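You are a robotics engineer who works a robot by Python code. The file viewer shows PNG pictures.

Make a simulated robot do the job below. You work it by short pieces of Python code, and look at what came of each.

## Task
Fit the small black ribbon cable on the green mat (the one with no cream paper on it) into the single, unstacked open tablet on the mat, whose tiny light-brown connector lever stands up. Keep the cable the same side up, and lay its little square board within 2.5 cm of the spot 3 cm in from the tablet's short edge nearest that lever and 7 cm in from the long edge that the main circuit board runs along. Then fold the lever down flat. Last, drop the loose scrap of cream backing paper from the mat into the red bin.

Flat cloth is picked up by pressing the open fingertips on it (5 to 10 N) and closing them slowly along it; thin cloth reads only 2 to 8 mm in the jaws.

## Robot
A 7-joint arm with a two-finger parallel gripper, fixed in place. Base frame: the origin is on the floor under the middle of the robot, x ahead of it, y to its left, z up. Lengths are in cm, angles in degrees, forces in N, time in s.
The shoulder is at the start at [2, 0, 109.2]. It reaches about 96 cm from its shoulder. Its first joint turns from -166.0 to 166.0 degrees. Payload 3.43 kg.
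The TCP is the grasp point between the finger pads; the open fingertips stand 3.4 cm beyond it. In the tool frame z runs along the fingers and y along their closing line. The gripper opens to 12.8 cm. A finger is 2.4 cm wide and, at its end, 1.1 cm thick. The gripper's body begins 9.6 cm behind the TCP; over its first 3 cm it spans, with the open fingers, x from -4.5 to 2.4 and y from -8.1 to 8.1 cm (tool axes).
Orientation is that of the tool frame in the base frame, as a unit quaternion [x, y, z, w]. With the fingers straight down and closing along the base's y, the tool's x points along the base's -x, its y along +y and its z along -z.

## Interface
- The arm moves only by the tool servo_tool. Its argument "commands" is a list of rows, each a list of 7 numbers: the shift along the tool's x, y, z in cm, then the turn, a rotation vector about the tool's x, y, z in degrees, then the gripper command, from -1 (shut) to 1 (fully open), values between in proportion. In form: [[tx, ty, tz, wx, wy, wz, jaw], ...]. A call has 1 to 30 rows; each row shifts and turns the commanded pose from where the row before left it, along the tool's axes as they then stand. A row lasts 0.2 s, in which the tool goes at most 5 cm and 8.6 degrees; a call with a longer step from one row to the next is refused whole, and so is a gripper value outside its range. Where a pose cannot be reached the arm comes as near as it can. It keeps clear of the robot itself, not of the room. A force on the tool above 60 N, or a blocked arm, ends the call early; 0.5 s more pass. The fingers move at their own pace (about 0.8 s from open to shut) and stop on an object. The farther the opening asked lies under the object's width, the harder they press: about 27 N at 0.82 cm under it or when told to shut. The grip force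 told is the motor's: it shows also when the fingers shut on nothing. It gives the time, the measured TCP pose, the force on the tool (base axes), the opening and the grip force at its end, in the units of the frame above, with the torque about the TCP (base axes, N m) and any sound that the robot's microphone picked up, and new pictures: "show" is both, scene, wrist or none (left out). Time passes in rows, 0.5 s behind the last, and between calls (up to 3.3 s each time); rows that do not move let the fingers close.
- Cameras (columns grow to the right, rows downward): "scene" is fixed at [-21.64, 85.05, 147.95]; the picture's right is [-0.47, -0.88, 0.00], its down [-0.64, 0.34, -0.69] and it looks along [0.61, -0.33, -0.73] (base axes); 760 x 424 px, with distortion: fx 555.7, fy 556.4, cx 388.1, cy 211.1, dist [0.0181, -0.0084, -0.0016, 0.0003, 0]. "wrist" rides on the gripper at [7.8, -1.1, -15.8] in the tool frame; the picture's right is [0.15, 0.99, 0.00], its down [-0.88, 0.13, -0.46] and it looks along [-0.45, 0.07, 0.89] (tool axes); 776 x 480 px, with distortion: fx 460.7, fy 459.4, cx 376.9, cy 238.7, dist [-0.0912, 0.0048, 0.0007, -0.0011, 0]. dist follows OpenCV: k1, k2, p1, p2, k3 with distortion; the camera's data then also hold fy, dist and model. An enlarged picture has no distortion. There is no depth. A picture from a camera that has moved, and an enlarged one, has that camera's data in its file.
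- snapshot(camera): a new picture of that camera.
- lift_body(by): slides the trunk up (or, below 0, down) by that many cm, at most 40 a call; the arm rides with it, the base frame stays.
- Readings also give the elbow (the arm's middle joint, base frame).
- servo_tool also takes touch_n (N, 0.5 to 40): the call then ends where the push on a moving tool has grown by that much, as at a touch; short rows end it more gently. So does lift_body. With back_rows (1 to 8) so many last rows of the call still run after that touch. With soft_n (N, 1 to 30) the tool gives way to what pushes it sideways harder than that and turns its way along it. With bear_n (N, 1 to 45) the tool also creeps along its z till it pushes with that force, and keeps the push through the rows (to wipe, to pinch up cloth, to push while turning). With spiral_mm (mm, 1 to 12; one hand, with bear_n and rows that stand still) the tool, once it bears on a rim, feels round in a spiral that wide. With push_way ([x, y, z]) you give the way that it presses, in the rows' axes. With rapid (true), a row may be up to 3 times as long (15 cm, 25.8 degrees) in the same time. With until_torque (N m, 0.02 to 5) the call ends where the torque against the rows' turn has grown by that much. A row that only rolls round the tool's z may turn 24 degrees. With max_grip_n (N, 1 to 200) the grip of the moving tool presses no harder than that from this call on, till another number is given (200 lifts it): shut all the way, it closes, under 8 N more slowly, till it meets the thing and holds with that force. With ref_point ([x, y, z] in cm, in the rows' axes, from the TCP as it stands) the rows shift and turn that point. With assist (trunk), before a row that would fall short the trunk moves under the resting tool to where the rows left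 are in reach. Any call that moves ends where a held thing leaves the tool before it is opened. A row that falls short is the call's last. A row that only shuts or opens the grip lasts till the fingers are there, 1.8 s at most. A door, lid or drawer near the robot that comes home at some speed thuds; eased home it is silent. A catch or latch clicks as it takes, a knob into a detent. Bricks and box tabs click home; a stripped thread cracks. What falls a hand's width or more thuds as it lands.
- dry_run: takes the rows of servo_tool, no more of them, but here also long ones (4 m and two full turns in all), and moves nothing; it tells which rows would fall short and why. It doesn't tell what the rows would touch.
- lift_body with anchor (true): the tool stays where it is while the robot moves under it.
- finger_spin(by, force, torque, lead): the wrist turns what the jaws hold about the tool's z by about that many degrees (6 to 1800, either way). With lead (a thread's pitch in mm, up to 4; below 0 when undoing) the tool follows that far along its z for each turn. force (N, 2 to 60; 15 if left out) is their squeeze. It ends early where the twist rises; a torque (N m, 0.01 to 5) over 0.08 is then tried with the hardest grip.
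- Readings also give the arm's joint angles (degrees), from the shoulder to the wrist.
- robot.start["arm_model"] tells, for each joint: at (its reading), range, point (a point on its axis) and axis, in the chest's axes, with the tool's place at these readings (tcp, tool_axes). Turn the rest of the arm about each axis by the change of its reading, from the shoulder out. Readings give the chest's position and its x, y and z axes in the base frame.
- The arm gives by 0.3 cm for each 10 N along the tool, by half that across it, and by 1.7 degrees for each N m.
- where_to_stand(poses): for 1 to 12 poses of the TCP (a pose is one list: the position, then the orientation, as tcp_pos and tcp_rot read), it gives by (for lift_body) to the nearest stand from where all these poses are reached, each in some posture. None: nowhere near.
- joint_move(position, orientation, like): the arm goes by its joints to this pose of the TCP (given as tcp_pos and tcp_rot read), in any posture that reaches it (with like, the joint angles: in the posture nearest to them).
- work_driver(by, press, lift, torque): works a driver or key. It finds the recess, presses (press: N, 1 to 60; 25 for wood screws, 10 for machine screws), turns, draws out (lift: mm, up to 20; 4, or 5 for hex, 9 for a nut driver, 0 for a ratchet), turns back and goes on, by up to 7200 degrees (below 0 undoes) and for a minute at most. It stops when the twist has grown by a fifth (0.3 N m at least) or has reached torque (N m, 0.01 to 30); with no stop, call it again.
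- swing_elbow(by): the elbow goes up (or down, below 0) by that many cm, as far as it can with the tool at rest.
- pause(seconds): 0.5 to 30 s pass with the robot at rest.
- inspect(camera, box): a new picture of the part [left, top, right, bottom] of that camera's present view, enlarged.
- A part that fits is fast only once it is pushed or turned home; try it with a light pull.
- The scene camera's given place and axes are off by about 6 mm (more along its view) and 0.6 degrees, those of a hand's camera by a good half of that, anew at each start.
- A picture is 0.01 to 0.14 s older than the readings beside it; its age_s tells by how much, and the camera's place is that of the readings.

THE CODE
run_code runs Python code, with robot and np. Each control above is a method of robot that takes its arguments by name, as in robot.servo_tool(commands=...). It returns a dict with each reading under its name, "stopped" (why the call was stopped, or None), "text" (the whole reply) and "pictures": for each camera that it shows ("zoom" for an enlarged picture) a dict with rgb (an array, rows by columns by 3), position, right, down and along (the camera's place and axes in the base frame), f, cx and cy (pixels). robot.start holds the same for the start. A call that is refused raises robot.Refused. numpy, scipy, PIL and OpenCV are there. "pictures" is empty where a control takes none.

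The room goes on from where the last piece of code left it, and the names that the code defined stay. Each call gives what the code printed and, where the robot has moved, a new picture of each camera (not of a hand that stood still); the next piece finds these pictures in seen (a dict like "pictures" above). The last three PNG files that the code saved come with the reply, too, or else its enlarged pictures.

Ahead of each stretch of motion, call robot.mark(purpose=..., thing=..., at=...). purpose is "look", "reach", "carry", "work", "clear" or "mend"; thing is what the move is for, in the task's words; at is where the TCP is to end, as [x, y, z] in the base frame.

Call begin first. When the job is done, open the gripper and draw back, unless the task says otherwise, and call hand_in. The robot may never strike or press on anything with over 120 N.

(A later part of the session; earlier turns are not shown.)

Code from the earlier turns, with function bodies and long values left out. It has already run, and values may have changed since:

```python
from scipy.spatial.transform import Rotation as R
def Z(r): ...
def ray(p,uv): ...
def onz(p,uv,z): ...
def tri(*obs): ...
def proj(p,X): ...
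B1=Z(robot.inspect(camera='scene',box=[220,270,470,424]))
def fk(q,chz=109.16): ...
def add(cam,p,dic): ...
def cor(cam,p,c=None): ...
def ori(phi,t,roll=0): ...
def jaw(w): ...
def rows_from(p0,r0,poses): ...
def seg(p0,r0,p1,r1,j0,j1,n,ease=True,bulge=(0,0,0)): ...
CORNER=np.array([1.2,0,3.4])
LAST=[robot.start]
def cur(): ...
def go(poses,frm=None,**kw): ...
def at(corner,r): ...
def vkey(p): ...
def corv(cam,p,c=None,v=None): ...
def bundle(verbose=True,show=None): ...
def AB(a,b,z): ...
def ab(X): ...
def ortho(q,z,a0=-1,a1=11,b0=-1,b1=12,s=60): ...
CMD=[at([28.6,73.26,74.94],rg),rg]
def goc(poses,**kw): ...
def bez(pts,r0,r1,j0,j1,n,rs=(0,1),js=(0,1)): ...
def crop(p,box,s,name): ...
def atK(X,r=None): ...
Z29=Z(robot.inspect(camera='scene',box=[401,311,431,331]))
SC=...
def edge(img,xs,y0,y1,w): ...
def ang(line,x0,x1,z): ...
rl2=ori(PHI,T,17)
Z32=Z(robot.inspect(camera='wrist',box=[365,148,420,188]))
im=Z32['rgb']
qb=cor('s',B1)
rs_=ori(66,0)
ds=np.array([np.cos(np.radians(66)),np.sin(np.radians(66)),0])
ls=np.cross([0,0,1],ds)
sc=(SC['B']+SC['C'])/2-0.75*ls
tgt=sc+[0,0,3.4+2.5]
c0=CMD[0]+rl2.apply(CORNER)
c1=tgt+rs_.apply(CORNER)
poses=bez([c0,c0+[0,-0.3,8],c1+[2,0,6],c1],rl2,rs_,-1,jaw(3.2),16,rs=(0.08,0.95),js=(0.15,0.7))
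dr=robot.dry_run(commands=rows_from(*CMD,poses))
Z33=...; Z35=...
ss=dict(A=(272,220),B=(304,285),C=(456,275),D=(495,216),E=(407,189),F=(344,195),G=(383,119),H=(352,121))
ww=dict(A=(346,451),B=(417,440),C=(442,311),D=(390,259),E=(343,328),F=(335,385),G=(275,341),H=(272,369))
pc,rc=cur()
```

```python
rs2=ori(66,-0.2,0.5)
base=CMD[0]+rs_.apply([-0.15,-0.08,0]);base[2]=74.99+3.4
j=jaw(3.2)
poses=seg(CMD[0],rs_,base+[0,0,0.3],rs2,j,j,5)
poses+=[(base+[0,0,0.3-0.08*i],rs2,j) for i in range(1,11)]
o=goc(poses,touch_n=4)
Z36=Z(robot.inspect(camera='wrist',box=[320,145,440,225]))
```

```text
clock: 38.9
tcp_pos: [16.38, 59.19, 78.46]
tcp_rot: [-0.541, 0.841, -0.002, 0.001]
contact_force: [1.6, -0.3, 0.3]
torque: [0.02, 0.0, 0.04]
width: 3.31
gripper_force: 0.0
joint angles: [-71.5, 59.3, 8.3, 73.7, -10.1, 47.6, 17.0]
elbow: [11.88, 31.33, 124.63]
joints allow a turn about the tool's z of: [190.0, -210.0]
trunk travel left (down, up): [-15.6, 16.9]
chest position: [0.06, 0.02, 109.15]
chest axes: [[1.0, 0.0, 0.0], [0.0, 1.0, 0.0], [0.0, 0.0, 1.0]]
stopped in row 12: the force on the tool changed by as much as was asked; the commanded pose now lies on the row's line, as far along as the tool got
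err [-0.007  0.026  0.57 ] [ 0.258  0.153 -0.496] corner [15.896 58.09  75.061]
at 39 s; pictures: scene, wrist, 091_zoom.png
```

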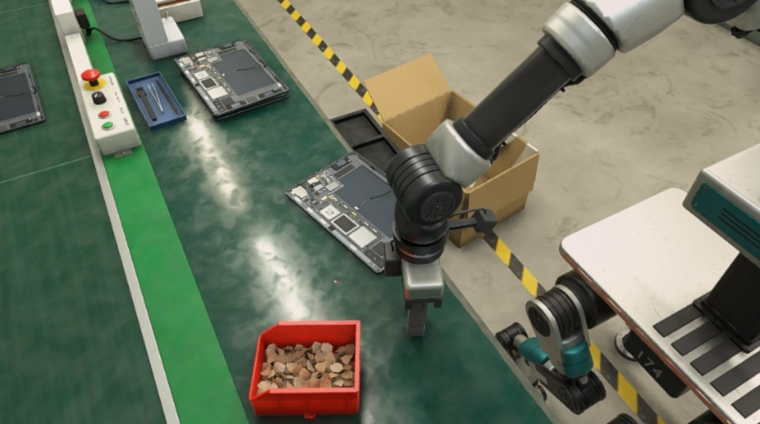

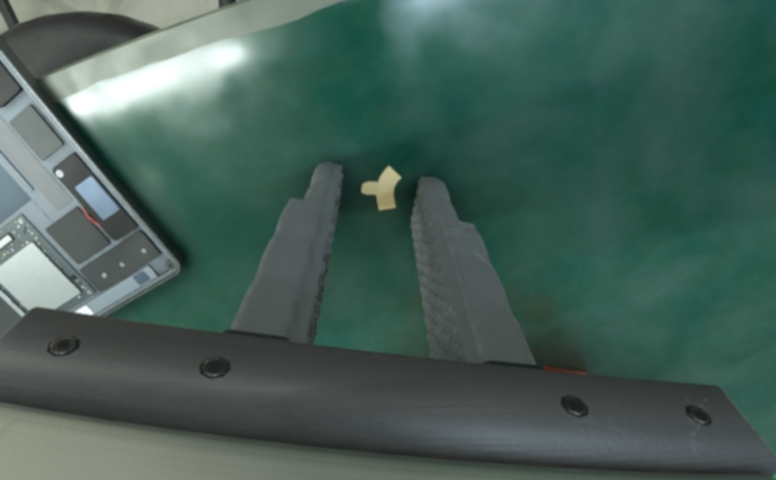

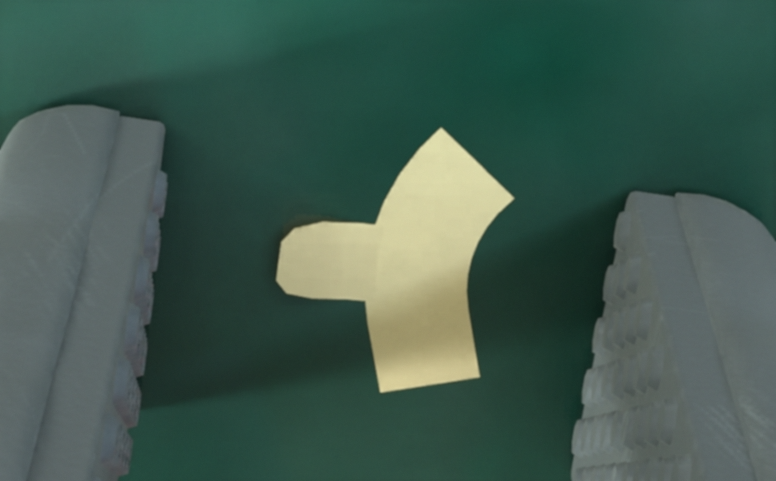

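```python
rows=[[0,0,0,0,0,0,jaw(3.2)]]*2+[[0,0,0,0,0,0,-1]]*3
o=robot.servo_tool(commands=rows,bear_n=3,max_grip_n=7);LAST[0]=o;print(o['text'])
Z37=Z(robot.inspect(camera='wrist',box=[320,145,440,225]))
```

```text
clock: 41.8
tcp_pos: [16.44, 59.19, 78.44]
tcp_rot: [-0.541, 0.841, -0.004, 0.004]
contact_force: [0.6, -0.3, 2.2]
mean force: [-0.52, -0.05, 3.08]
torque: [-0.04, 0.02, 0.01]
width: 0.0
gripper_force: 5.9
joint angles: [-71.7, 59.6, 8.1, 73.3, -10.3, 48.0, 17.2]
elbow: [11.65, 31.06, 124.56]
joints allow a turn about the tool's z of: [190.0, -210.0]
trunk travel left (down, up): [-15.6, 16.9]
chest position: [0.06, -0.0, 109.16]
chest axes: [[1.0, 0.0, 0.0], [0.0, 1.0, 0.0002], [0.0, -0.0002, 1.0]]
at 42 s; pictures: scene, wrist, 094_zoom.png
```

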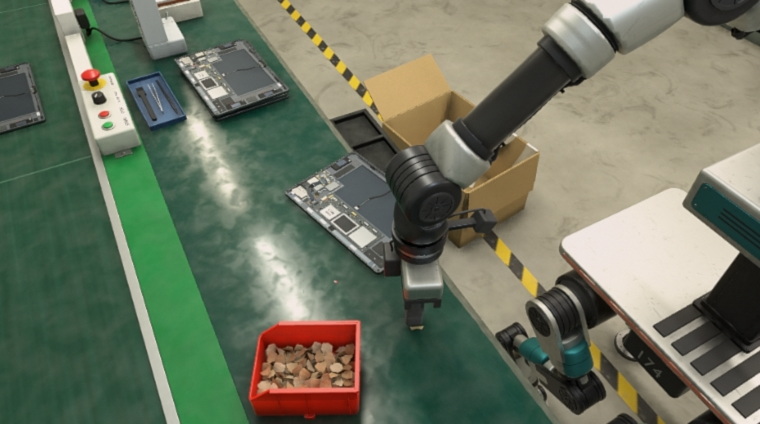

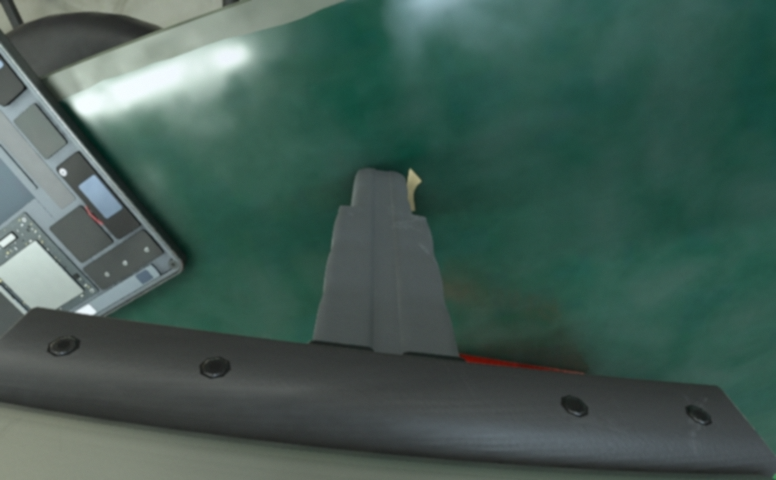

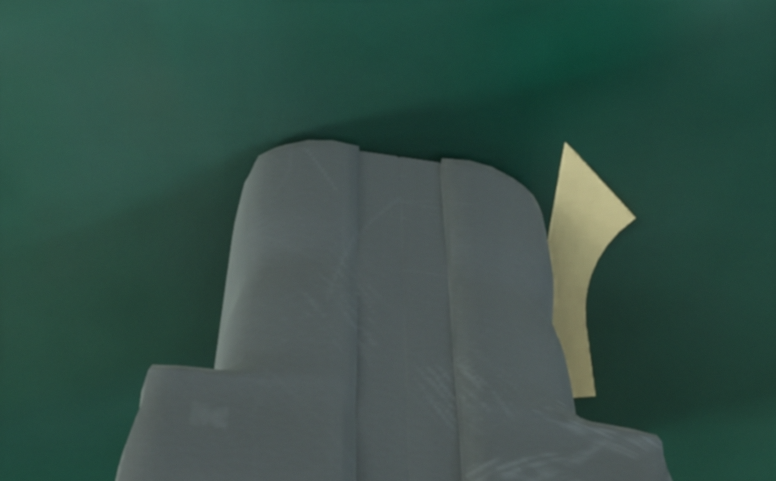

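```python
Z38=Z(robot.inspect(camera='scene',box=[398,312,436,340]))
Z39=Z(robot.inspect(camera='wrist',box=[385,160,445,220]))
```

```text
at 42 s; pictures: 096_zoom.png, 097_zoom.png
```

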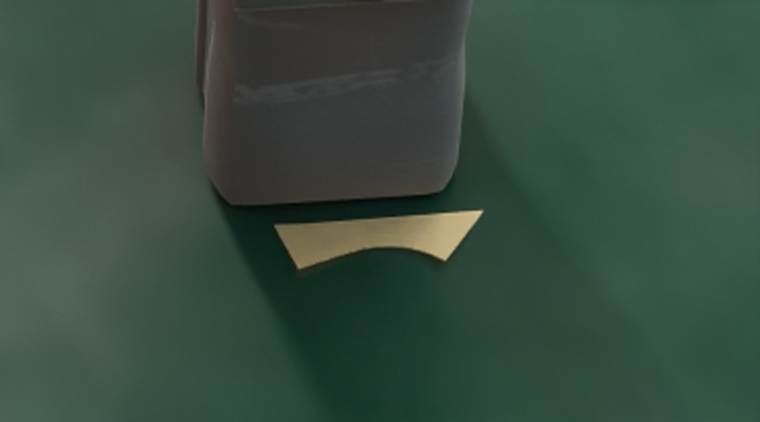

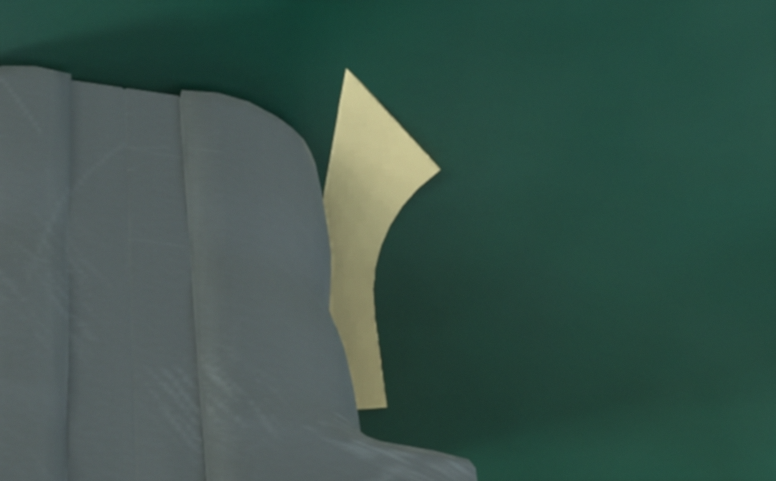

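```python
CMD[0],CMD[1]=np.array([base[0],base[1],78.33]),rs2
up=CMD[0]+[0,0,1.2]
robot.mark(purpose='mend',thing='scrap of cream backing paper',at=[float(v) for v in up])
o=goc(seg(CMD[0],rs2,up,rs2,-1,-1,4))
Z40=Z(robot.inspect(camera='scene',box=[398,312,436,340]))
Z41=Z(robot.inspect(camera='wrist',box=[340,140,460,220]))
```

```text
clock: 43.0
tcp_pos: [16.13, 59.32, 79.35]
tcp_rot: [-0.541, 0.841, -0.004, 0.004]
contact_force: [0.7, 0.3, 0.1]
torque: [0.01, -0.01, -0.02]
width: 0.0
gripper_force: 5.9
joint angles: [-71.8, 58.3, 8.3, 73.8, -10.1, 48.7, 17.3]
elbow: [11.62, 30.65, 125.18]
joints allow a turn about the tool's z of: [190.0, -210.0]
trunk travel left (down, up): [-15.6, 16.9]
chest position: [0.06, 0.02, 109.16]
chest axes: [[1.0, 0.0, 0.0], [0.0, 1.0, 0.0], [0.0, 0.0, 1.0]]
err [-0.257  0.156 -0.18 ] [ 0.253 -0.26  -0.494] corner [15.67  58.22  75.947]
at 43 s; pictures: scene, wrist, 099_zoom.png, 100_zoom.png
```

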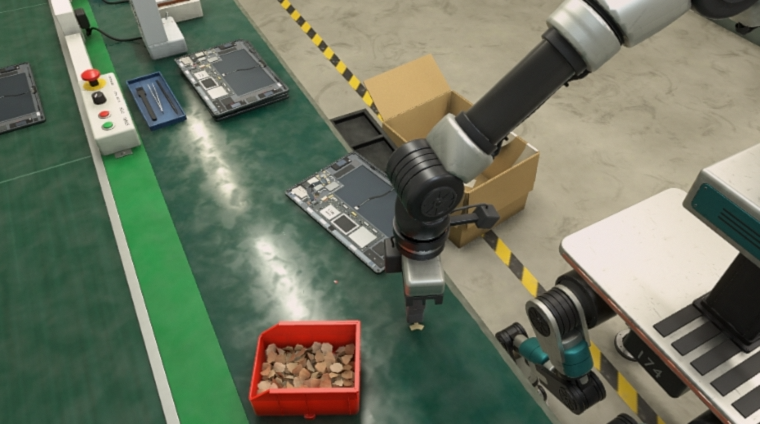

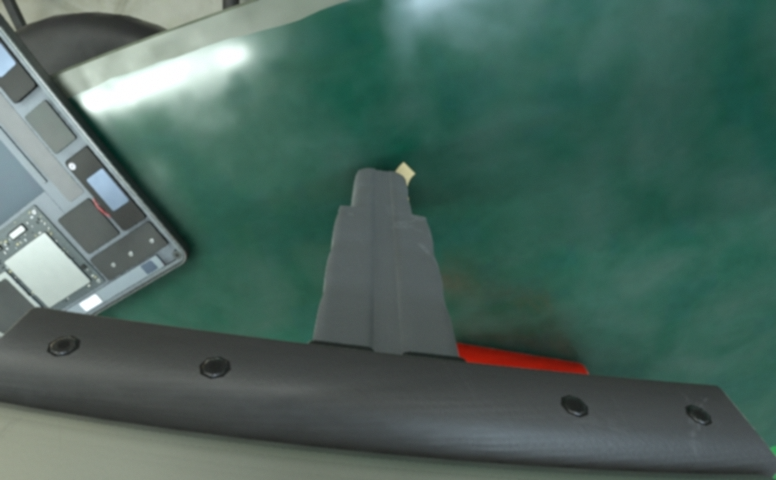

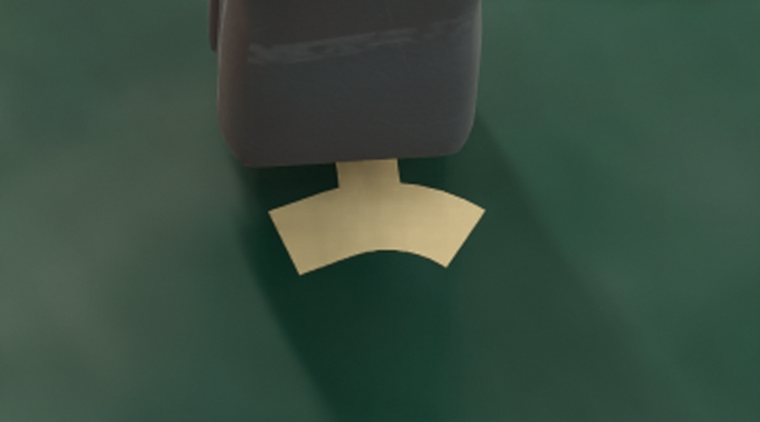

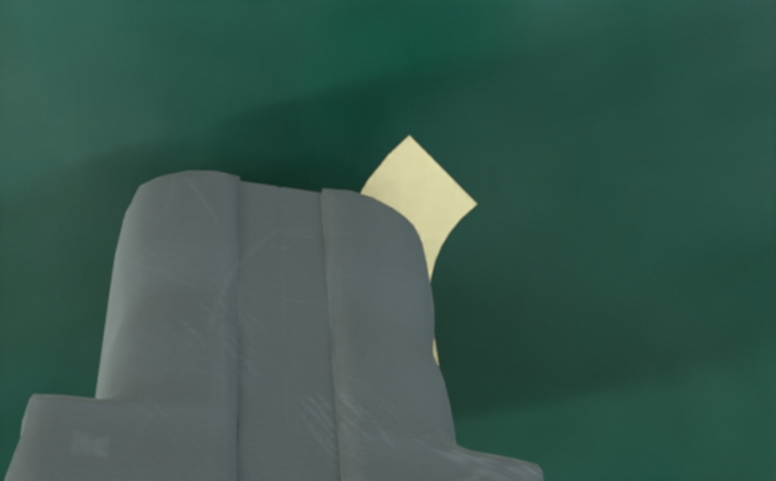

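```python
q=cor('s',Z40)
SC2={k:onz(q,uv,74.98)+[0.08,0.02,0] for k,uv in dict(A=(268,211),B=(299,275),C=(446,267),D=(485,210),E=(400,183),F=(338,188)).items()}
for k,v in SC2.items(): print(k,v)
print(onz(cor('w',Z41),(409,135),74.98),onz(cor('w',Z41),(477,204),74.98))
ef=SC2['F']-SC2['E'];print(np.degrees(np.arctan2(ef[1],ef[0]))-90,np.linalg.norm(ef))
PS=-22
dt=np.array([np.cos(np.radians(PS)),np.sin(np.radians(PS)),0]);rt=ori(PS,0)
tb=(SC2['E']+SC2['F'])/2
pc,rc=cur();CMD[0],CMD[1]=0.6*pc+0.4*CMD[0],rc
tg=tb+1.22*dt+[0,0,3.4]
robot.mark(purpose='mend',thing='scrap of cream backing paper',at=[float(v) for v in tg])
poses=seg(CMD[0],CMD[1],tg+[0,0,0.7],rt,jaw(1.8),jaw(1.8),14)
o=goc(poses)
Z42=Z(robot.inspect(camera='scene',box=[398,308,436,336]))
Z43=Z(robot.inspect(camera='wrist',box=[325,125,445,205]))
```

```text
A [16.023 60.281 74.98 ]
B [15.25  60.377 74.98 ]
C [14.636 59.058 74.98 ]
D [15.005 58.385 74.98 ]
E [15.673 58.968 74.98 ]
F [15.918 59.538 74.98 ]
[14.874 58.395 74.98 ] [14.5   59.075 74.98 ]
-23.247673017448633 0.6208194660789568
clock: 46.4
tcp_pos: [17.14, 58.83, 79.18]
tcp_rot: [0.189, 0.982, -0.002, -0.001]
contact_force: [0.3, 0.0, 0.0]
torque: [0.0, -0.02, 0.01]
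width: 1.82
gripper_force: 0.0
joint angles: [-81.6, 58.7, -10.3, 73.9, 11.9, 48.7, 90.0]
elbow: [7.44, 32.31, 124.9]
joints allow a turn about the tool's z of: [100.0, -300.0]
trunk travel left (down, up): [-15.6, 16.9]
chest position: [0.06, 0.02, 109.16]
chest axes: [[1.0, 0.0, 0.0], [0.0, 1.0, 0.0], [0.0, 0.0, 1.0]]
err [0.213 0.034 0.1  ] [-0.203  0.156  0.212] corner [16.016 59.263 75.781]
at 46 s; pictures: scene, wrist, 103_zoom.png, 104_zoom.png
```

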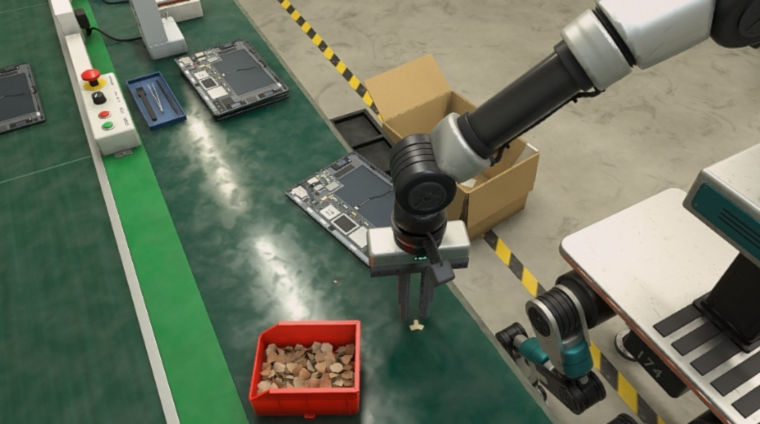

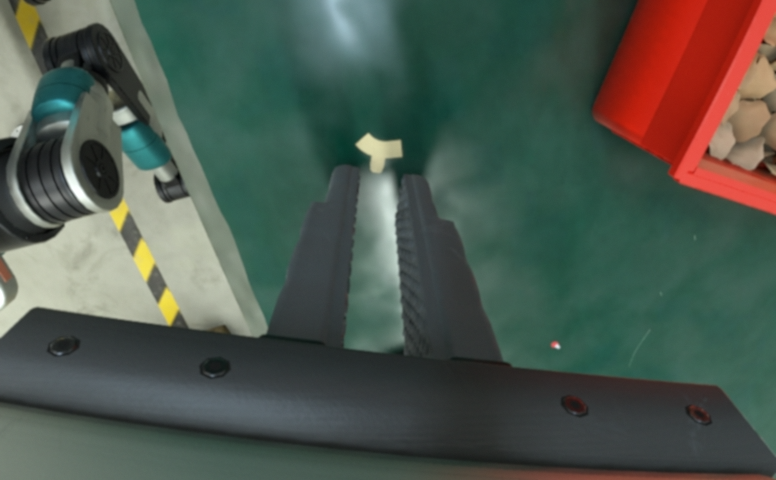

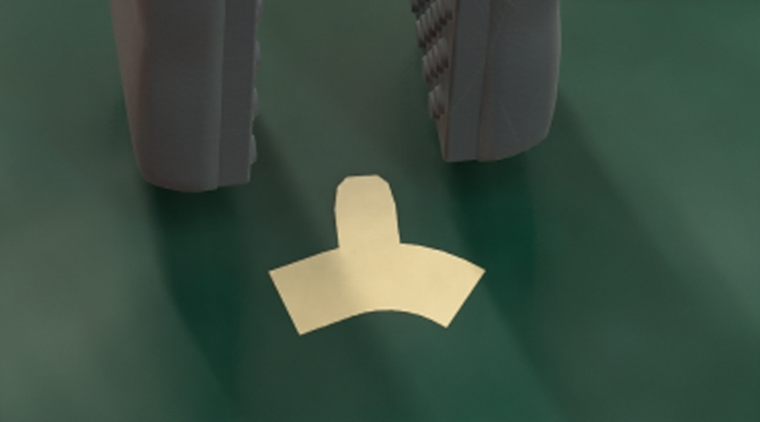

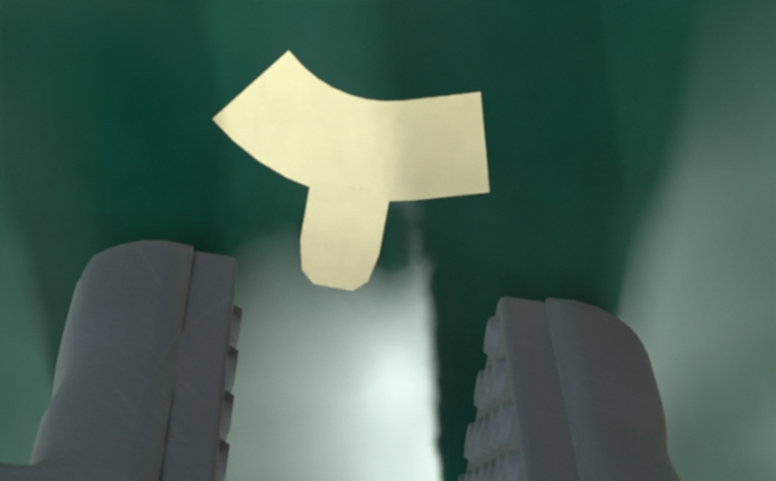

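```python
pc,rc=cur();q=cor('w',Z43)
zt=pc[2]-3.38
pl=[rc.inv().apply(onz(q,uv,zt)-pc) for uv in [(237,257),(499,296)]];print('pads',pl)
for nm,uv,z in [('E',(309,187),74.98),('F',(389,201),74.98),('G',(313,284),75.19),('H',(353,291),75.19),('A',(489,192),74.98),('D',(213,119),74.98)]:
    print(nm,rc.inv().apply(onz(q,uv,z)-pc))
qs=cor('s',Z42)
for w,s in [((237,257),(445,162)),((499,296),(250,182)),((309,187),(400,243)),((389,201),(339,248)),((313,284),(378,175)),((353,291),(347,177)),((301,240),(395,208)),((301,268),(389,183))]:
    X,e_=tri((q,w),(qs,s));print(w,rc.inv().apply(X-pc),e_)
print(q['position']-(pc+rc.apply([7.8,-1.1,-15.8])),Z43['position']-(pc+rc.apply([7.8,-1.1,-15.8])))
```

```text
pads [array([ 1.188, -1.119,  3.386]), array([1.193, 0.824, 3.378])]
E [ 1.539 -0.65   4.205]
F [ 1.526 -0.038  4.202]
G [ 0.861 -0.514  3.993]
H [ 0.854 -0.206  3.992]
A [1.713 0.694 4.199]
D [ 1.942 -1.433  4.209]
(237, 257) [ 1.091 -1.028  3.512] [0.103, 0.103]
(499, 296) [1.045 0.929 3.609] [0.101, 0.101]
(309, 187) [ 1.434 -0.555  4.368] [0.103, 0.103]
(389, 201) [1.408 0.059 4.393] [0.101, 0.101]
(313, 284) [ 0.73  -0.426  4.209] [0.094, 0.094]
(353, 291) [ 0.717 -0.115  4.215] [0.096, 0.096]
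(301, 240) [ 1.002 -0.562  4.406] [0.092, 0.092]
(301, 268) [ 0.841 -0.528  4.205] [0.102, 0.102]
[ 0.054 -0.289 -0.079] [-0.082 -0.02  -0.034]
at 46 s; pictures: none, as the robot has not moved
```

```python
rt2=ori(PS,1.0)
base=CMD[0]+rt.apply([0.28,-0.2,0.82])+rt.apply(CORNER)-rt2.apply(CORNER)
j=jaw(1.8)
poses=seg(CMD[0],rt,base+[0,0,0.25],rt2,j,j,3)
poses+=[(base+[0,0,0.25-0.08*i],rt2,j) for i in range(1,10)]
o=goc(poses,touch_n=3)
Z44=Z(robot.inspect(camera='scene',box=[398,308,436,336]))
Z45=Z(robot.inspect(camera='wrist',box=[325,125,445,205]))
```

```text
clock: 48.7
tcp_pos: [16.64, 58.65, 78.41]
tcp_rot: [0.187, 0.982, -0.004, 0.005]
contact_force: [-1.2, 0.0, 0.4]
torque: [-0.02, 0.0, -0.02]
width: 1.82
gripper_force: 0.0
joint angles: [-82.6, 59.3, -10.7, 74.2, 11.5, 48.0, 90.9]
elbow: [7.07, 32.32, 124.62]
joints allow a turn about the tool's z of: [100.0, -300.0]
trunk travel left (down, up): [-15.6, 16.9]
chest position: [0.06, 0.02, 109.15]
chest axes: [[1.0, 0.0, 0.0], [0.0, 1.0, 0.0], [0.0, 0.0, 1.0]]
stopped in row 9: the force on the tool changed by as much as was asked; the commanded pose now lies on the row's line, as far along as the tool got
err [ 0.103 -0.088  0.6  ] [-0.188  0.453  0.434] corner [15.552 59.058 74.997]
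at 49 s; pictures: scene, wrist, 107_zoom.png, 108_zoom.png
```

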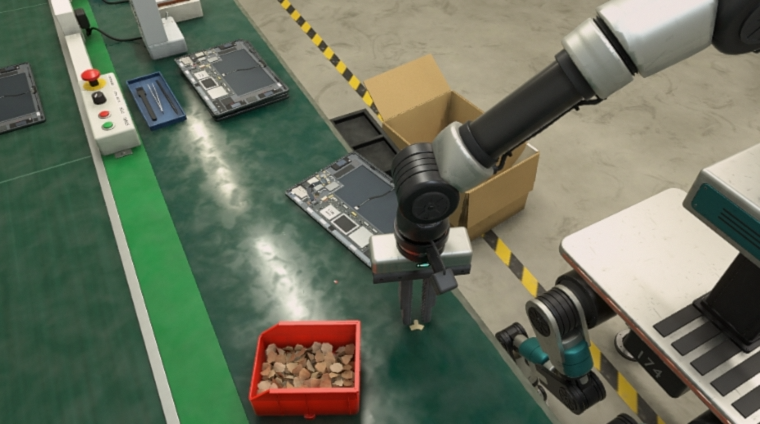

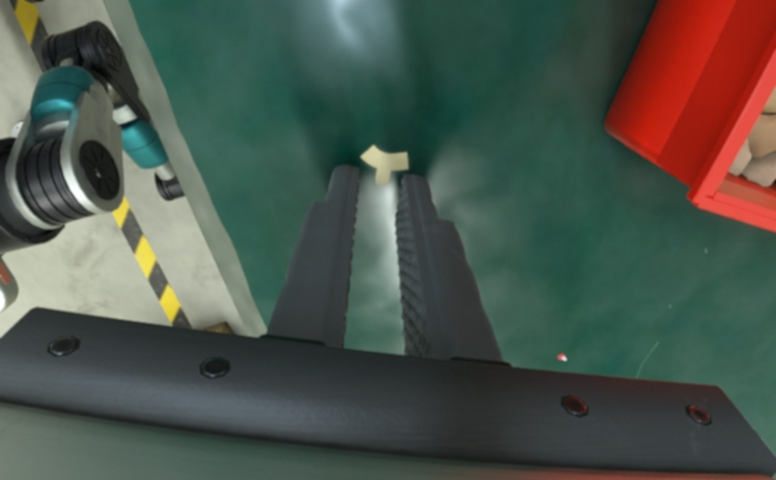

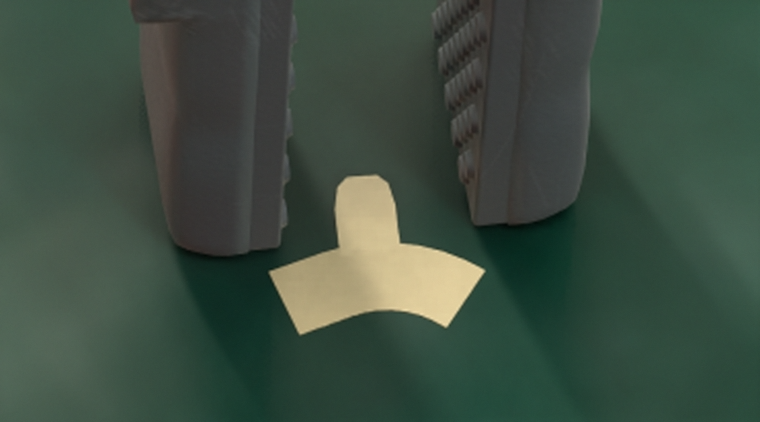

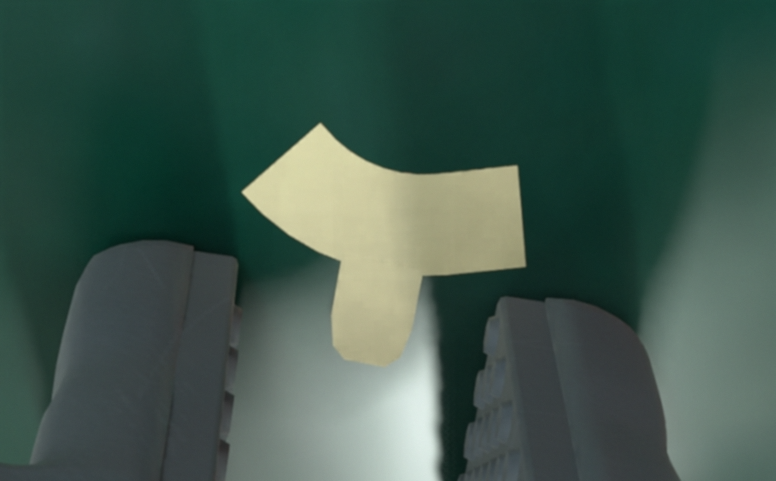

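```python
JS=jaw(0.42)
o=robot.servo_tool(commands=[[0,0,0,0,0,0,jaw(1.3)],[0,0,0,0,0,0,jaw(0.85)],[0,0,0,0,0,0,JS],[0,0,0,0,0,0,JS]],max_grip_n=5);LAST[0]=o;print(o['text'])
Z46=Z(robot.inspect(camera='scene',box=[398,308,436,336]))
Z47=Z(robot.inspect(camera='wrist',box=[325,125,445,205]))
```

```text
clock: 50.3
tcp_pos: [16.64, 58.66, 78.41]
tcp_rot: [0.187, 0.982, -0.004, 0.005]
contact_force: [0.0, 0.0, 0.4]
mean force: [0.01, 0.0, 0.12]
torque: [0.02, 0.0, 0.0]
width: 0.43
gripper_force: 26.8
joint angles: [-82.6, 59.3, -10.7, 74.2, 11.5, 48.0, 90.9]
elbow: [7.07, 32.32, 124.62]
joints allow a turn about the tool's z of: [100.0, -300.0]
trunk travel left (down, up): [-15.6, 16.9]
chest position: [0.06, 0.02, 109.16]
chest axes: [[1.0, 0.0, 0.0], [0.0, 1.0, 0.0], [0.0, 0.0, 1.0]]
at 50 s; pictures: scene, wrist, 111_zoom.png, 112_zoom.png
```

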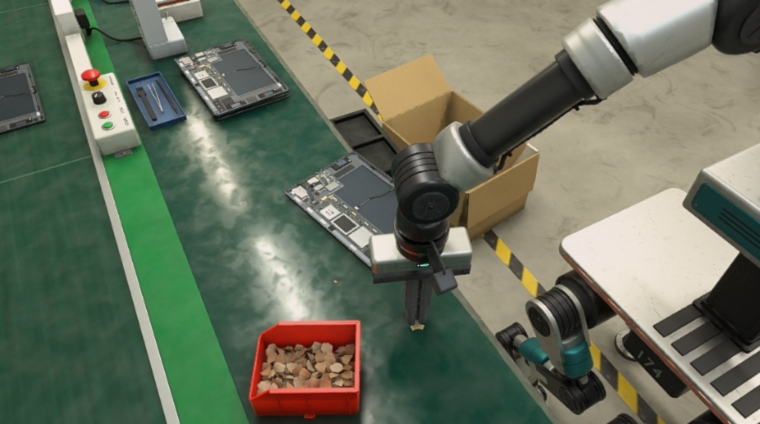

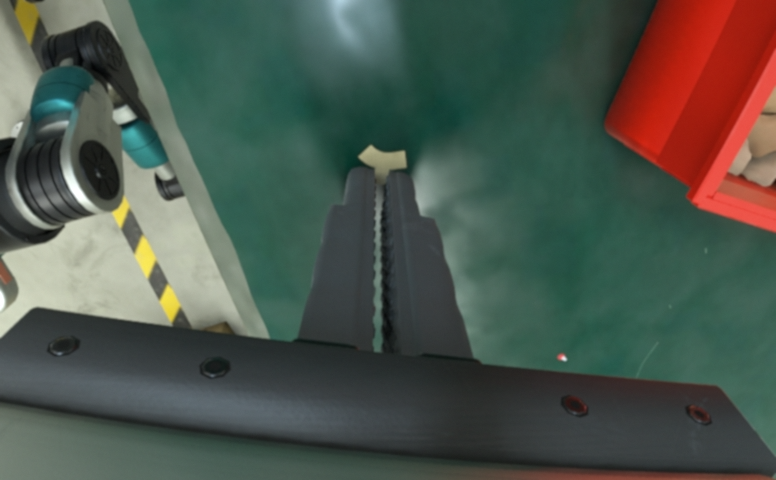

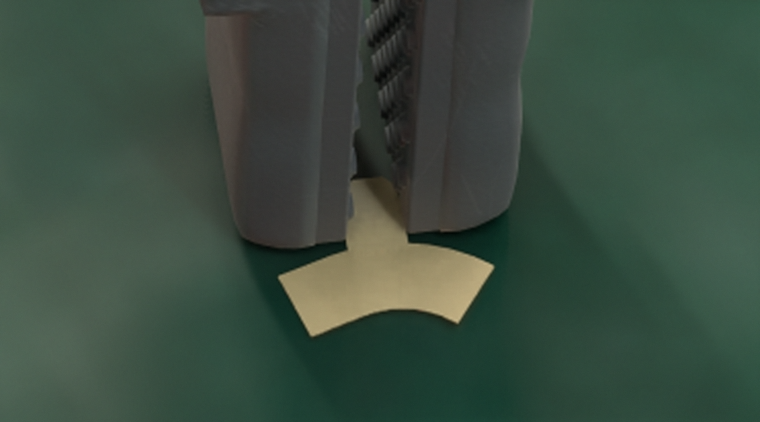

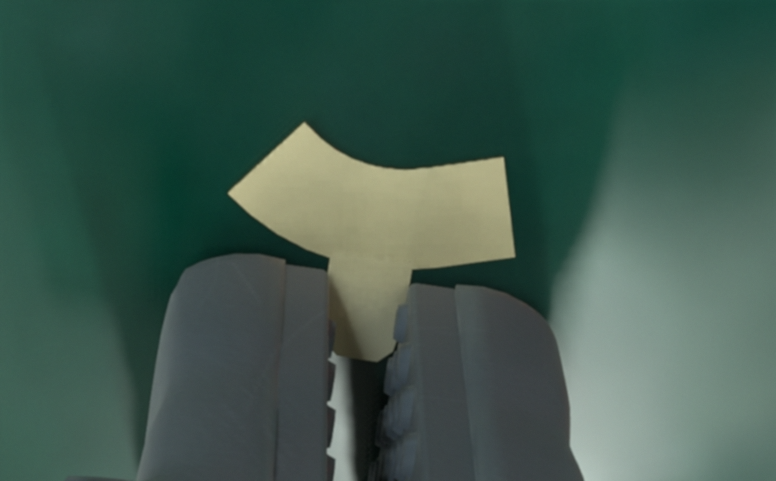

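```python
Z48=Z(robot.inspect(camera='wrist',box=[590,0,776,240]))
W5=seen['wrist']
print(tri((cor('w',W5),(690,199)),(cor('s',B1),(422,139))))
pc,rc=cur();CMD[0],CMD[1]=pc,rc
c0=pc+rc.apply(CORNER)
az=np.radians(79);ax=np.array([np.sin(az),-np.cos(az),0])
for tl in (10,14,18):
    rb=R.from_rotvec(np.radians(tl)*ax)*rc
    cb=np.array([14.6,74.2,82.0])
    poses=bez([c0,c0+[0,0,12],cb+[-0.8,-4,8],cb],rc,rb,JS,JS,14,rs=(0.1,0.9))
    print(tl,rb.apply([0,0,1]),robot.dry_run(commands=rows_from(*CMD,poses))['text'])
print(np.array([p_+r_.apply(CORNER) for p_,r_,_ in poses]))
```

```text
(array([15.905, 68.151, 82.328]), [0.112, 0.112])
10 [ 0.041  0.161 -0.986] every row is in reach
14 [ 0.055  0.228 -0.972] every row is in reach
18 [ 0.067  0.294 -0.953] every row is in reach
[[15.551 59.078 75.628]
 [15.539 59.153 76.768]
 [15.504 59.382 78.318]
 [15.43  59.883 80.157]
 [15.304 60.777 82.121]
 [15.12  62.161 83.986]
 [14.894 64.042 85.478]
 [14.664 66.283 86.33 ]
 [14.485 68.599 86.393]
 [14.398 70.65  85.739]
 [14.404 72.218 84.659]
 [14.469 73.273 83.504]
 [14.547 73.902 82.554]
 [14.6   74.2   82.   ]]
at 50 s; pictures: scene, wrist, 114_zoom.png
```

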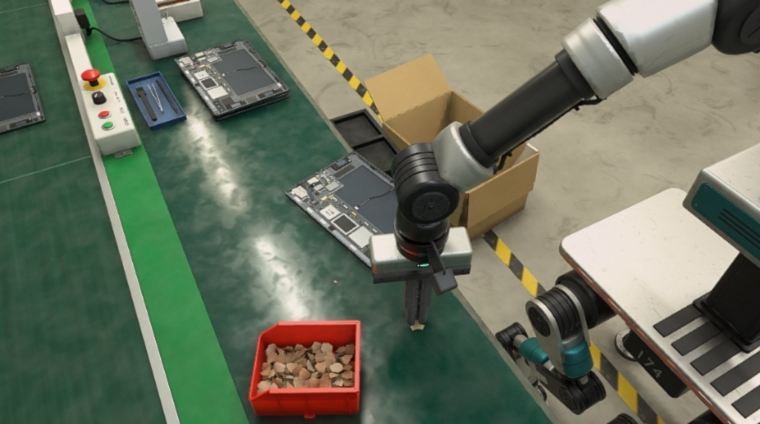

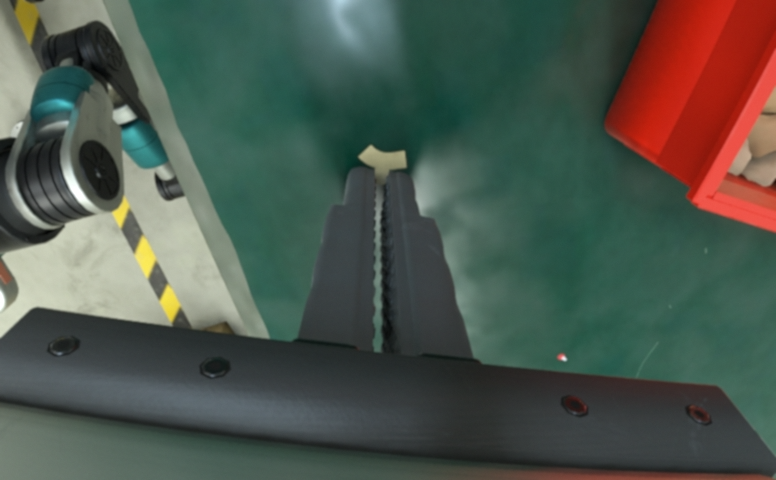

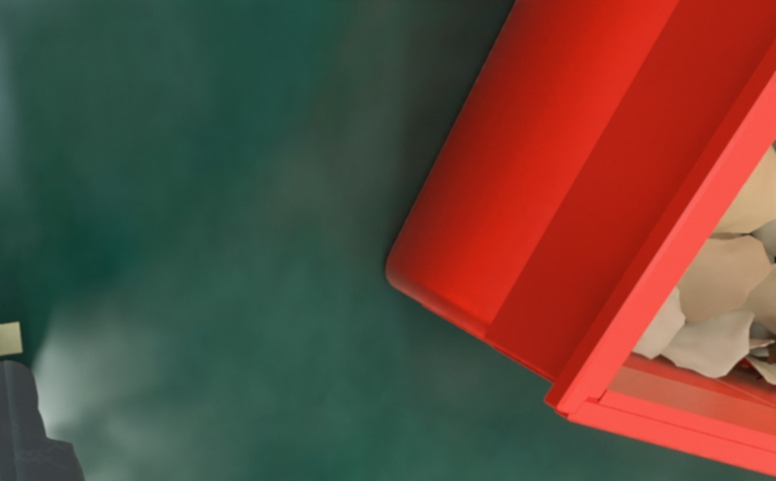

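```python
rb=R.from_rotvec(np.radians(13)*ax)*rc
cb=np.array([14.6,74.9,82.0])
poses=bez([c0,c0+[0,0,12],cb+[-0.8,-4,8],cb],rc,rb,JS,JS,16,rs=(0.1,0.9))
dr=robot.dry_run(commands=rows_from(*CMD,poses));print(dr['text'])
if 'every row' in dr['text']:
    robot.mark(purpose='carry',thing='scrap of cream backing paper',at=[float(v) for v in poses[-1][0]])
    o=goc(poses)
    Z49=Z(robot.inspect(camera='scene',box=[235,300,385,424]))
    Z50=Z(robot.inspect(camera='wrist',box=[260,70,520,240]))
```

```text
every row is in reach
clock: 54.0
tcp_pos: [15.54, 73.75, 85.4]
tcp_rot: [0.188, 0.976, 0.107, 0.006]
contact_force: [-0.1, 0.0, -0.5]
torque: [0.03, -0.02, 0.03]
width: 0.43
gripper_force: 27.0
joint angles: [-83.5, 71.2, -11.3, 37.7, 11.1, 59.2, 98.1]
elbow: [6.67, 34.63, 117.31]
joints allow a turn about the tool's z of: [80.0, -290.0]
trunk travel left (down, up): [-15.6, 16.9]
chest position: [0.06, 0.02, 109.16]
chest axes: [[1.0, 0.0, 0.0], [0.0, 1.0, 0.0], [0.0, 0.0, 1.0]]
err [-0.002  0.007  0.118] [-0.256 -0.001 -0.184] corner [14.602 74.895 82.112]
at 54 s; pictures: scene, wrist, 121_zoom.png, 122_zoom.png
```

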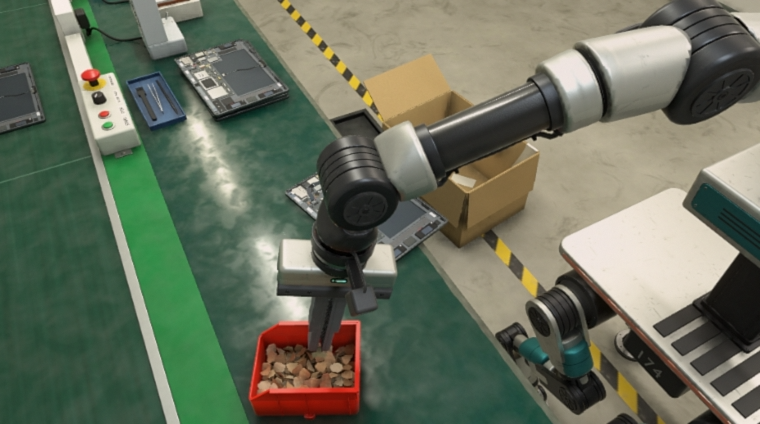

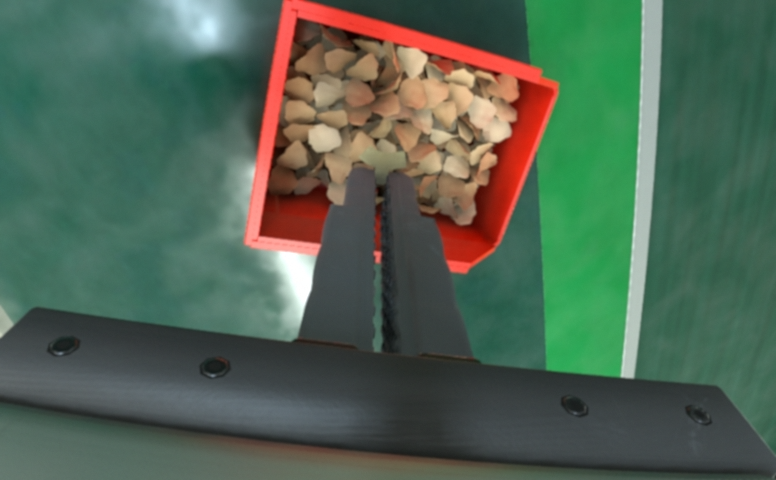

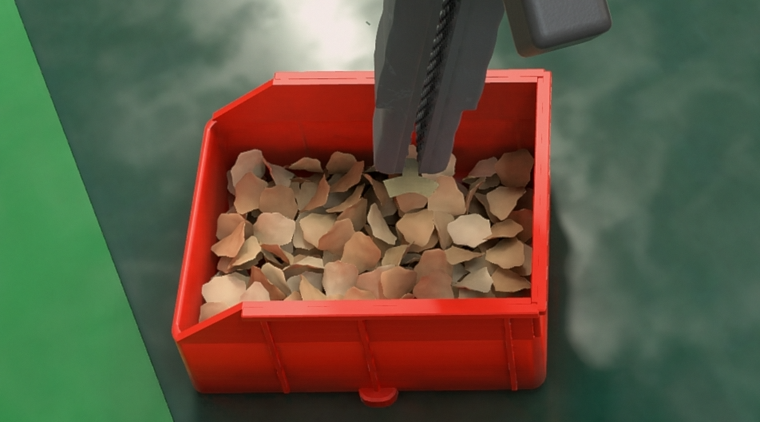

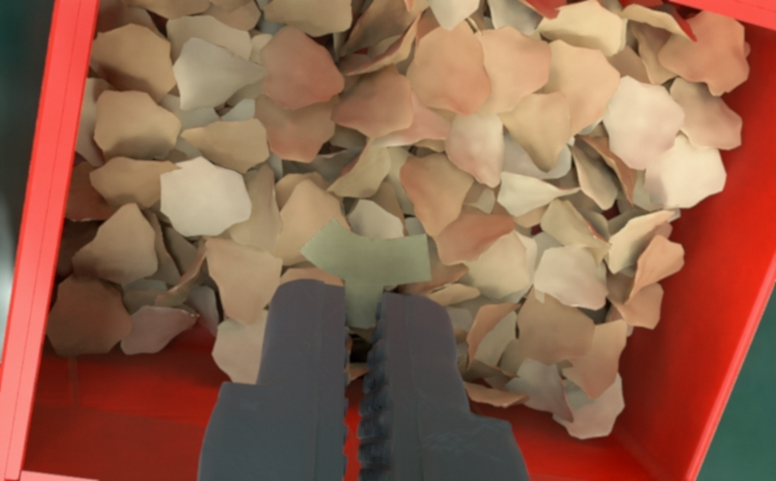

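```python
out=CMD[0]+[1.5,-14,16]
robot.mark(purpose='clear',thing='scrap of cream backing paper',at=[float(v) for v in out])
o=goc([(CMD[0],CMD[1],jaw(3.5))]*2)
Z51=Z(robot.inspect(camera='scene',box=[235,300,385,424]))
Z52=Z(robot.inspect(camera='wrist',box=[260,70,520,240]))
```

```text
clock: 54.8
tcp_pos: [15.53, 73.76, 85.4]
tcp_rot: [0.188, 0.976, 0.108, 0.007]
contact_force: [0.2, 0.1, 0.5]
mean force: [0.01, -0.14, -0.04]
torque: [0.01, -0.01, -0.01]
width: 3.47
gripper_force: 0.0
joint angles: [-83.6, 71.2, -11.3, 37.8, 11.1, 59.2, 98.1]
elbow: [6.67, 34.63, 117.31]
joints allow a turn about the tool's z of: [80.0, -290.0]
trunk travel left (down, up): [-15.6, 16.9]
chest position: [0.06, 0.02, 109.16]
chest axes: [[1.0, 0.0, 0.0], [0.0, 1.0, 0.0], [0.0, 0.0, 1.0]]
err [-0.012  0.017  0.118] [-0.166 -0.134 -0.196] corner [14.6   74.91  82.112]
at 55 s; pictures: scene, wrist, 125_zoom.png, 126_zoom.png
```

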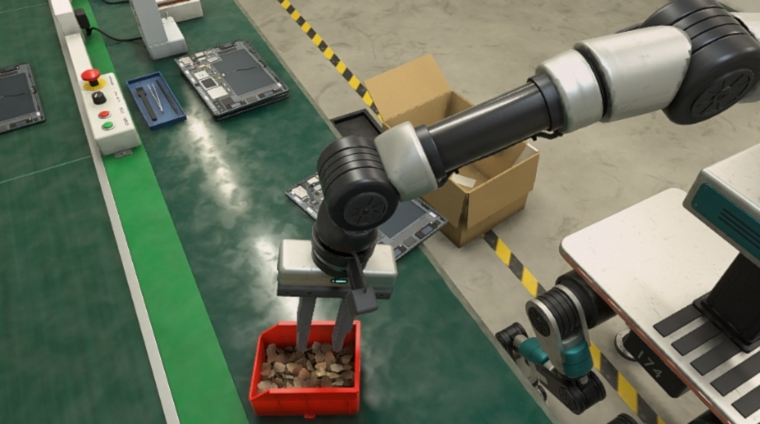

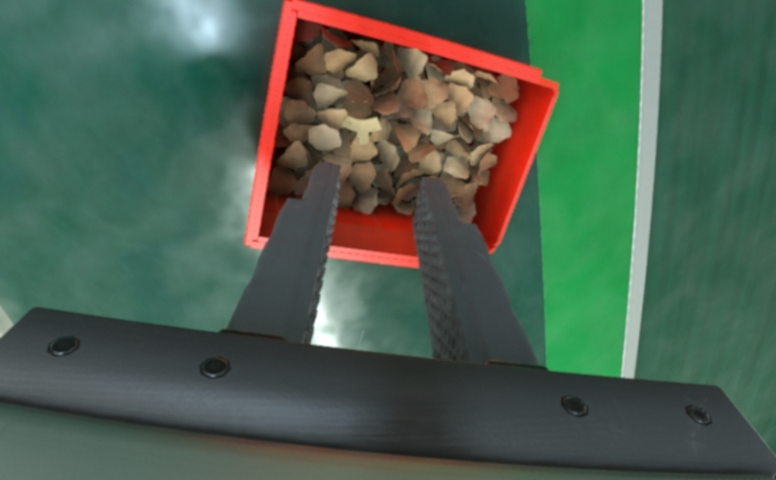

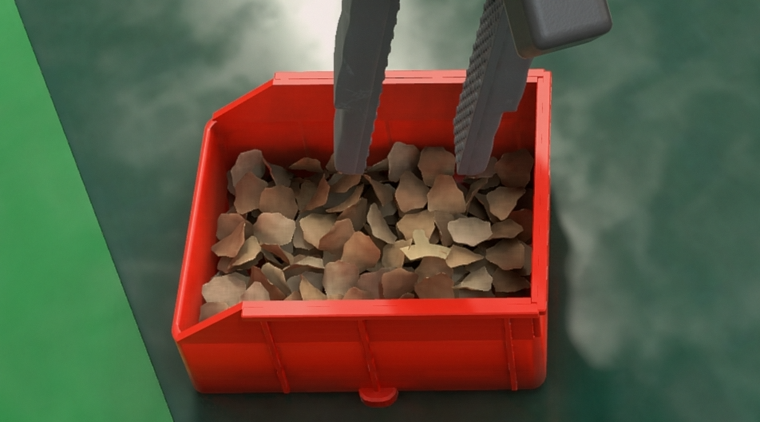

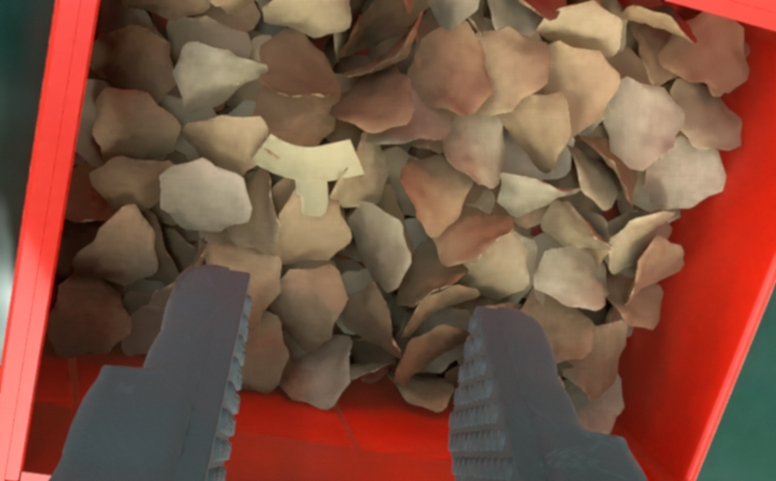

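```python
c0=CMD[0]+CMD[1].apply(CORNER);c1=out+CMD[1].apply(CORNER)
poses=bez([c0,c0+[0,-1.5,11],c1],CMD[1],CMD[1],jaw(3.5),1,10,js=(0.2,0.8))
dr=robot.dry_run(commands=rows_from(*CMD,poses));print(dr['text'])
if 'every row' in dr['text']:
    o=goc(poses)
    Z53=Z(robot.inspect(camera='scene',box=[290,165,350,208]))
    Z54=Z(robot.inspect(camera='scene',box=[316,188,340,206]))
    Z55=Z(robot.inspect(camera='scene',box=[235,300,385,424]))
    hs=np.array([ab(onz(cor('s',Z53),uv,75.72)) for uv in [(428,117),(468,171),(415,191),(374,134)]]);print(hs.mean(0))
    print('change since after the lever',np.abs(Z53['rgb'].astype(float)-Z33['rgb']).mean())
```

```text
every row is in reach
clock: 58.5
tcp_pos: [17.02, 59.58, 101.32]
tcp_rot: [0.187, 0.976, 0.109, 0.005]
contact_force: [-0.2, 0.3, 0.0]
torque: [0.01, 0.01, -0.01]
width: 12.79
gripper_force: 0.0
joint angles: [-84.0, 33.7, -12.1, 81.8, 9.0, 52.7, 91.6]
elbow: [5.28, 22.86, 137.39]
joints allow a turn about the tool's z of: [100.0, -300.0]
trunk travel left (down, up): [-15.6, 16.9]
chest position: [0.06, 0.01, 109.16]
chest axes: [[1.0, 0.0, 0.0], [0.0, 1.0, 0.0001], [0.0, -0.0001, 1.0]]
err [-0.022 -0.163  0.038] [-0.012  0.056 -0.058] corner [16.076 60.737 98.038]
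[ 2.805  7.089 75.72 ]
change since after the lever 5.048664463290929
at 59 s; pictures: scene, wrist, 130_zoom.png, 131_zoom.png, 132_zoom.png
```

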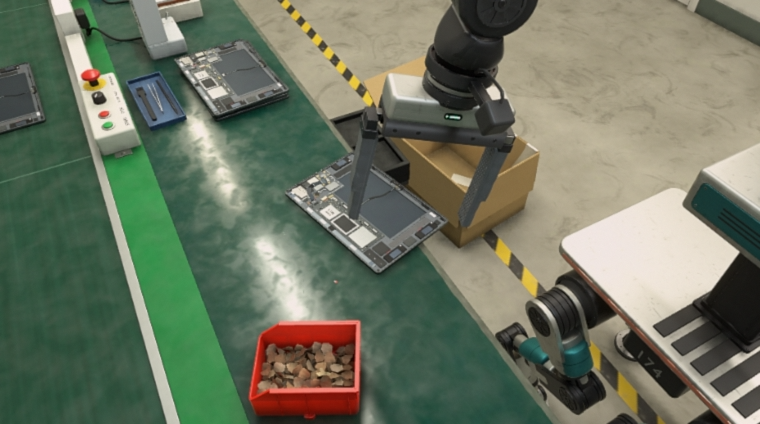

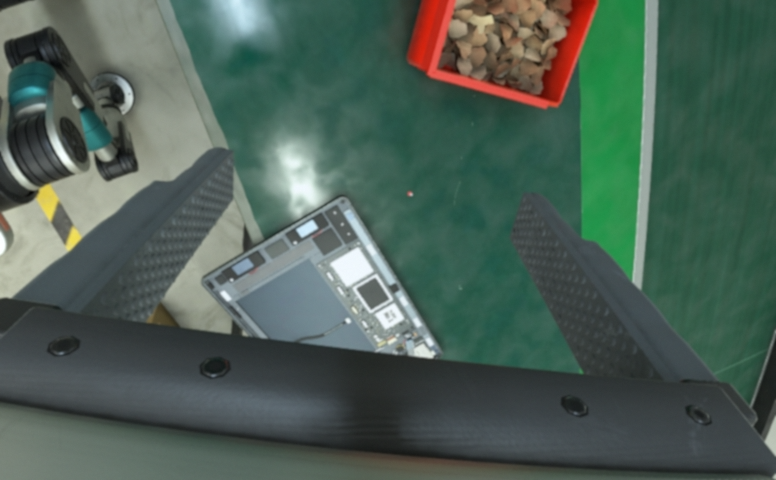

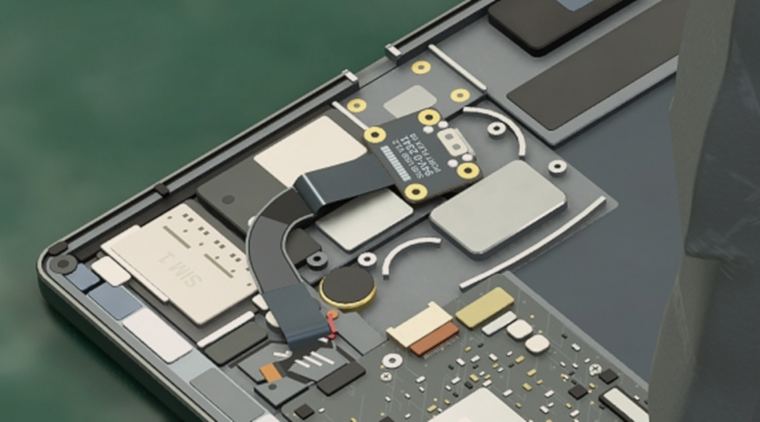

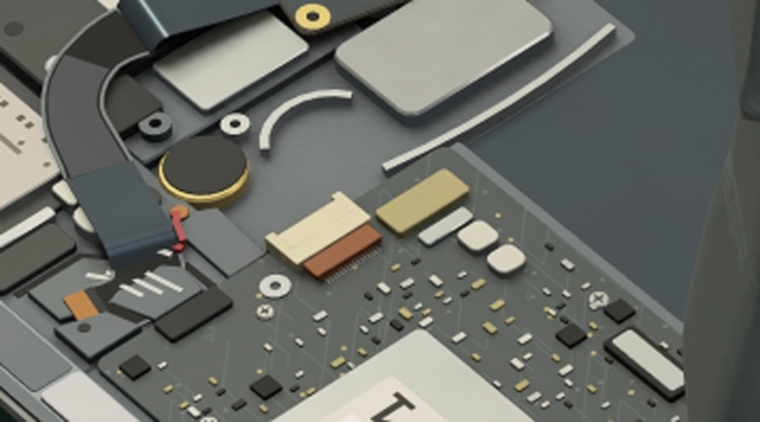

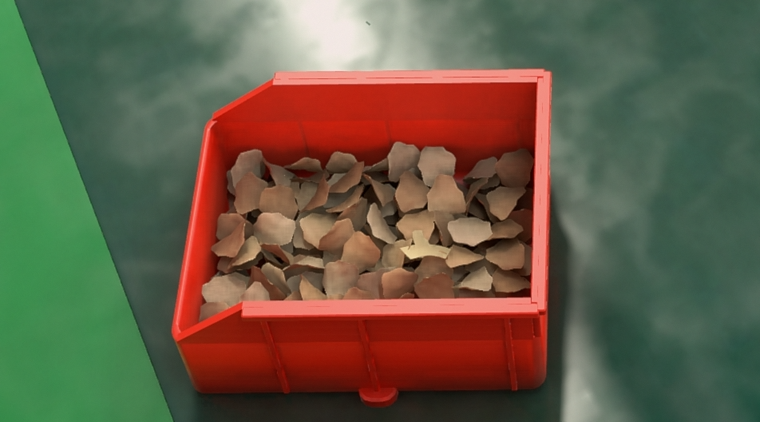

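Request:
hand_in()

```text
Handed in.
```

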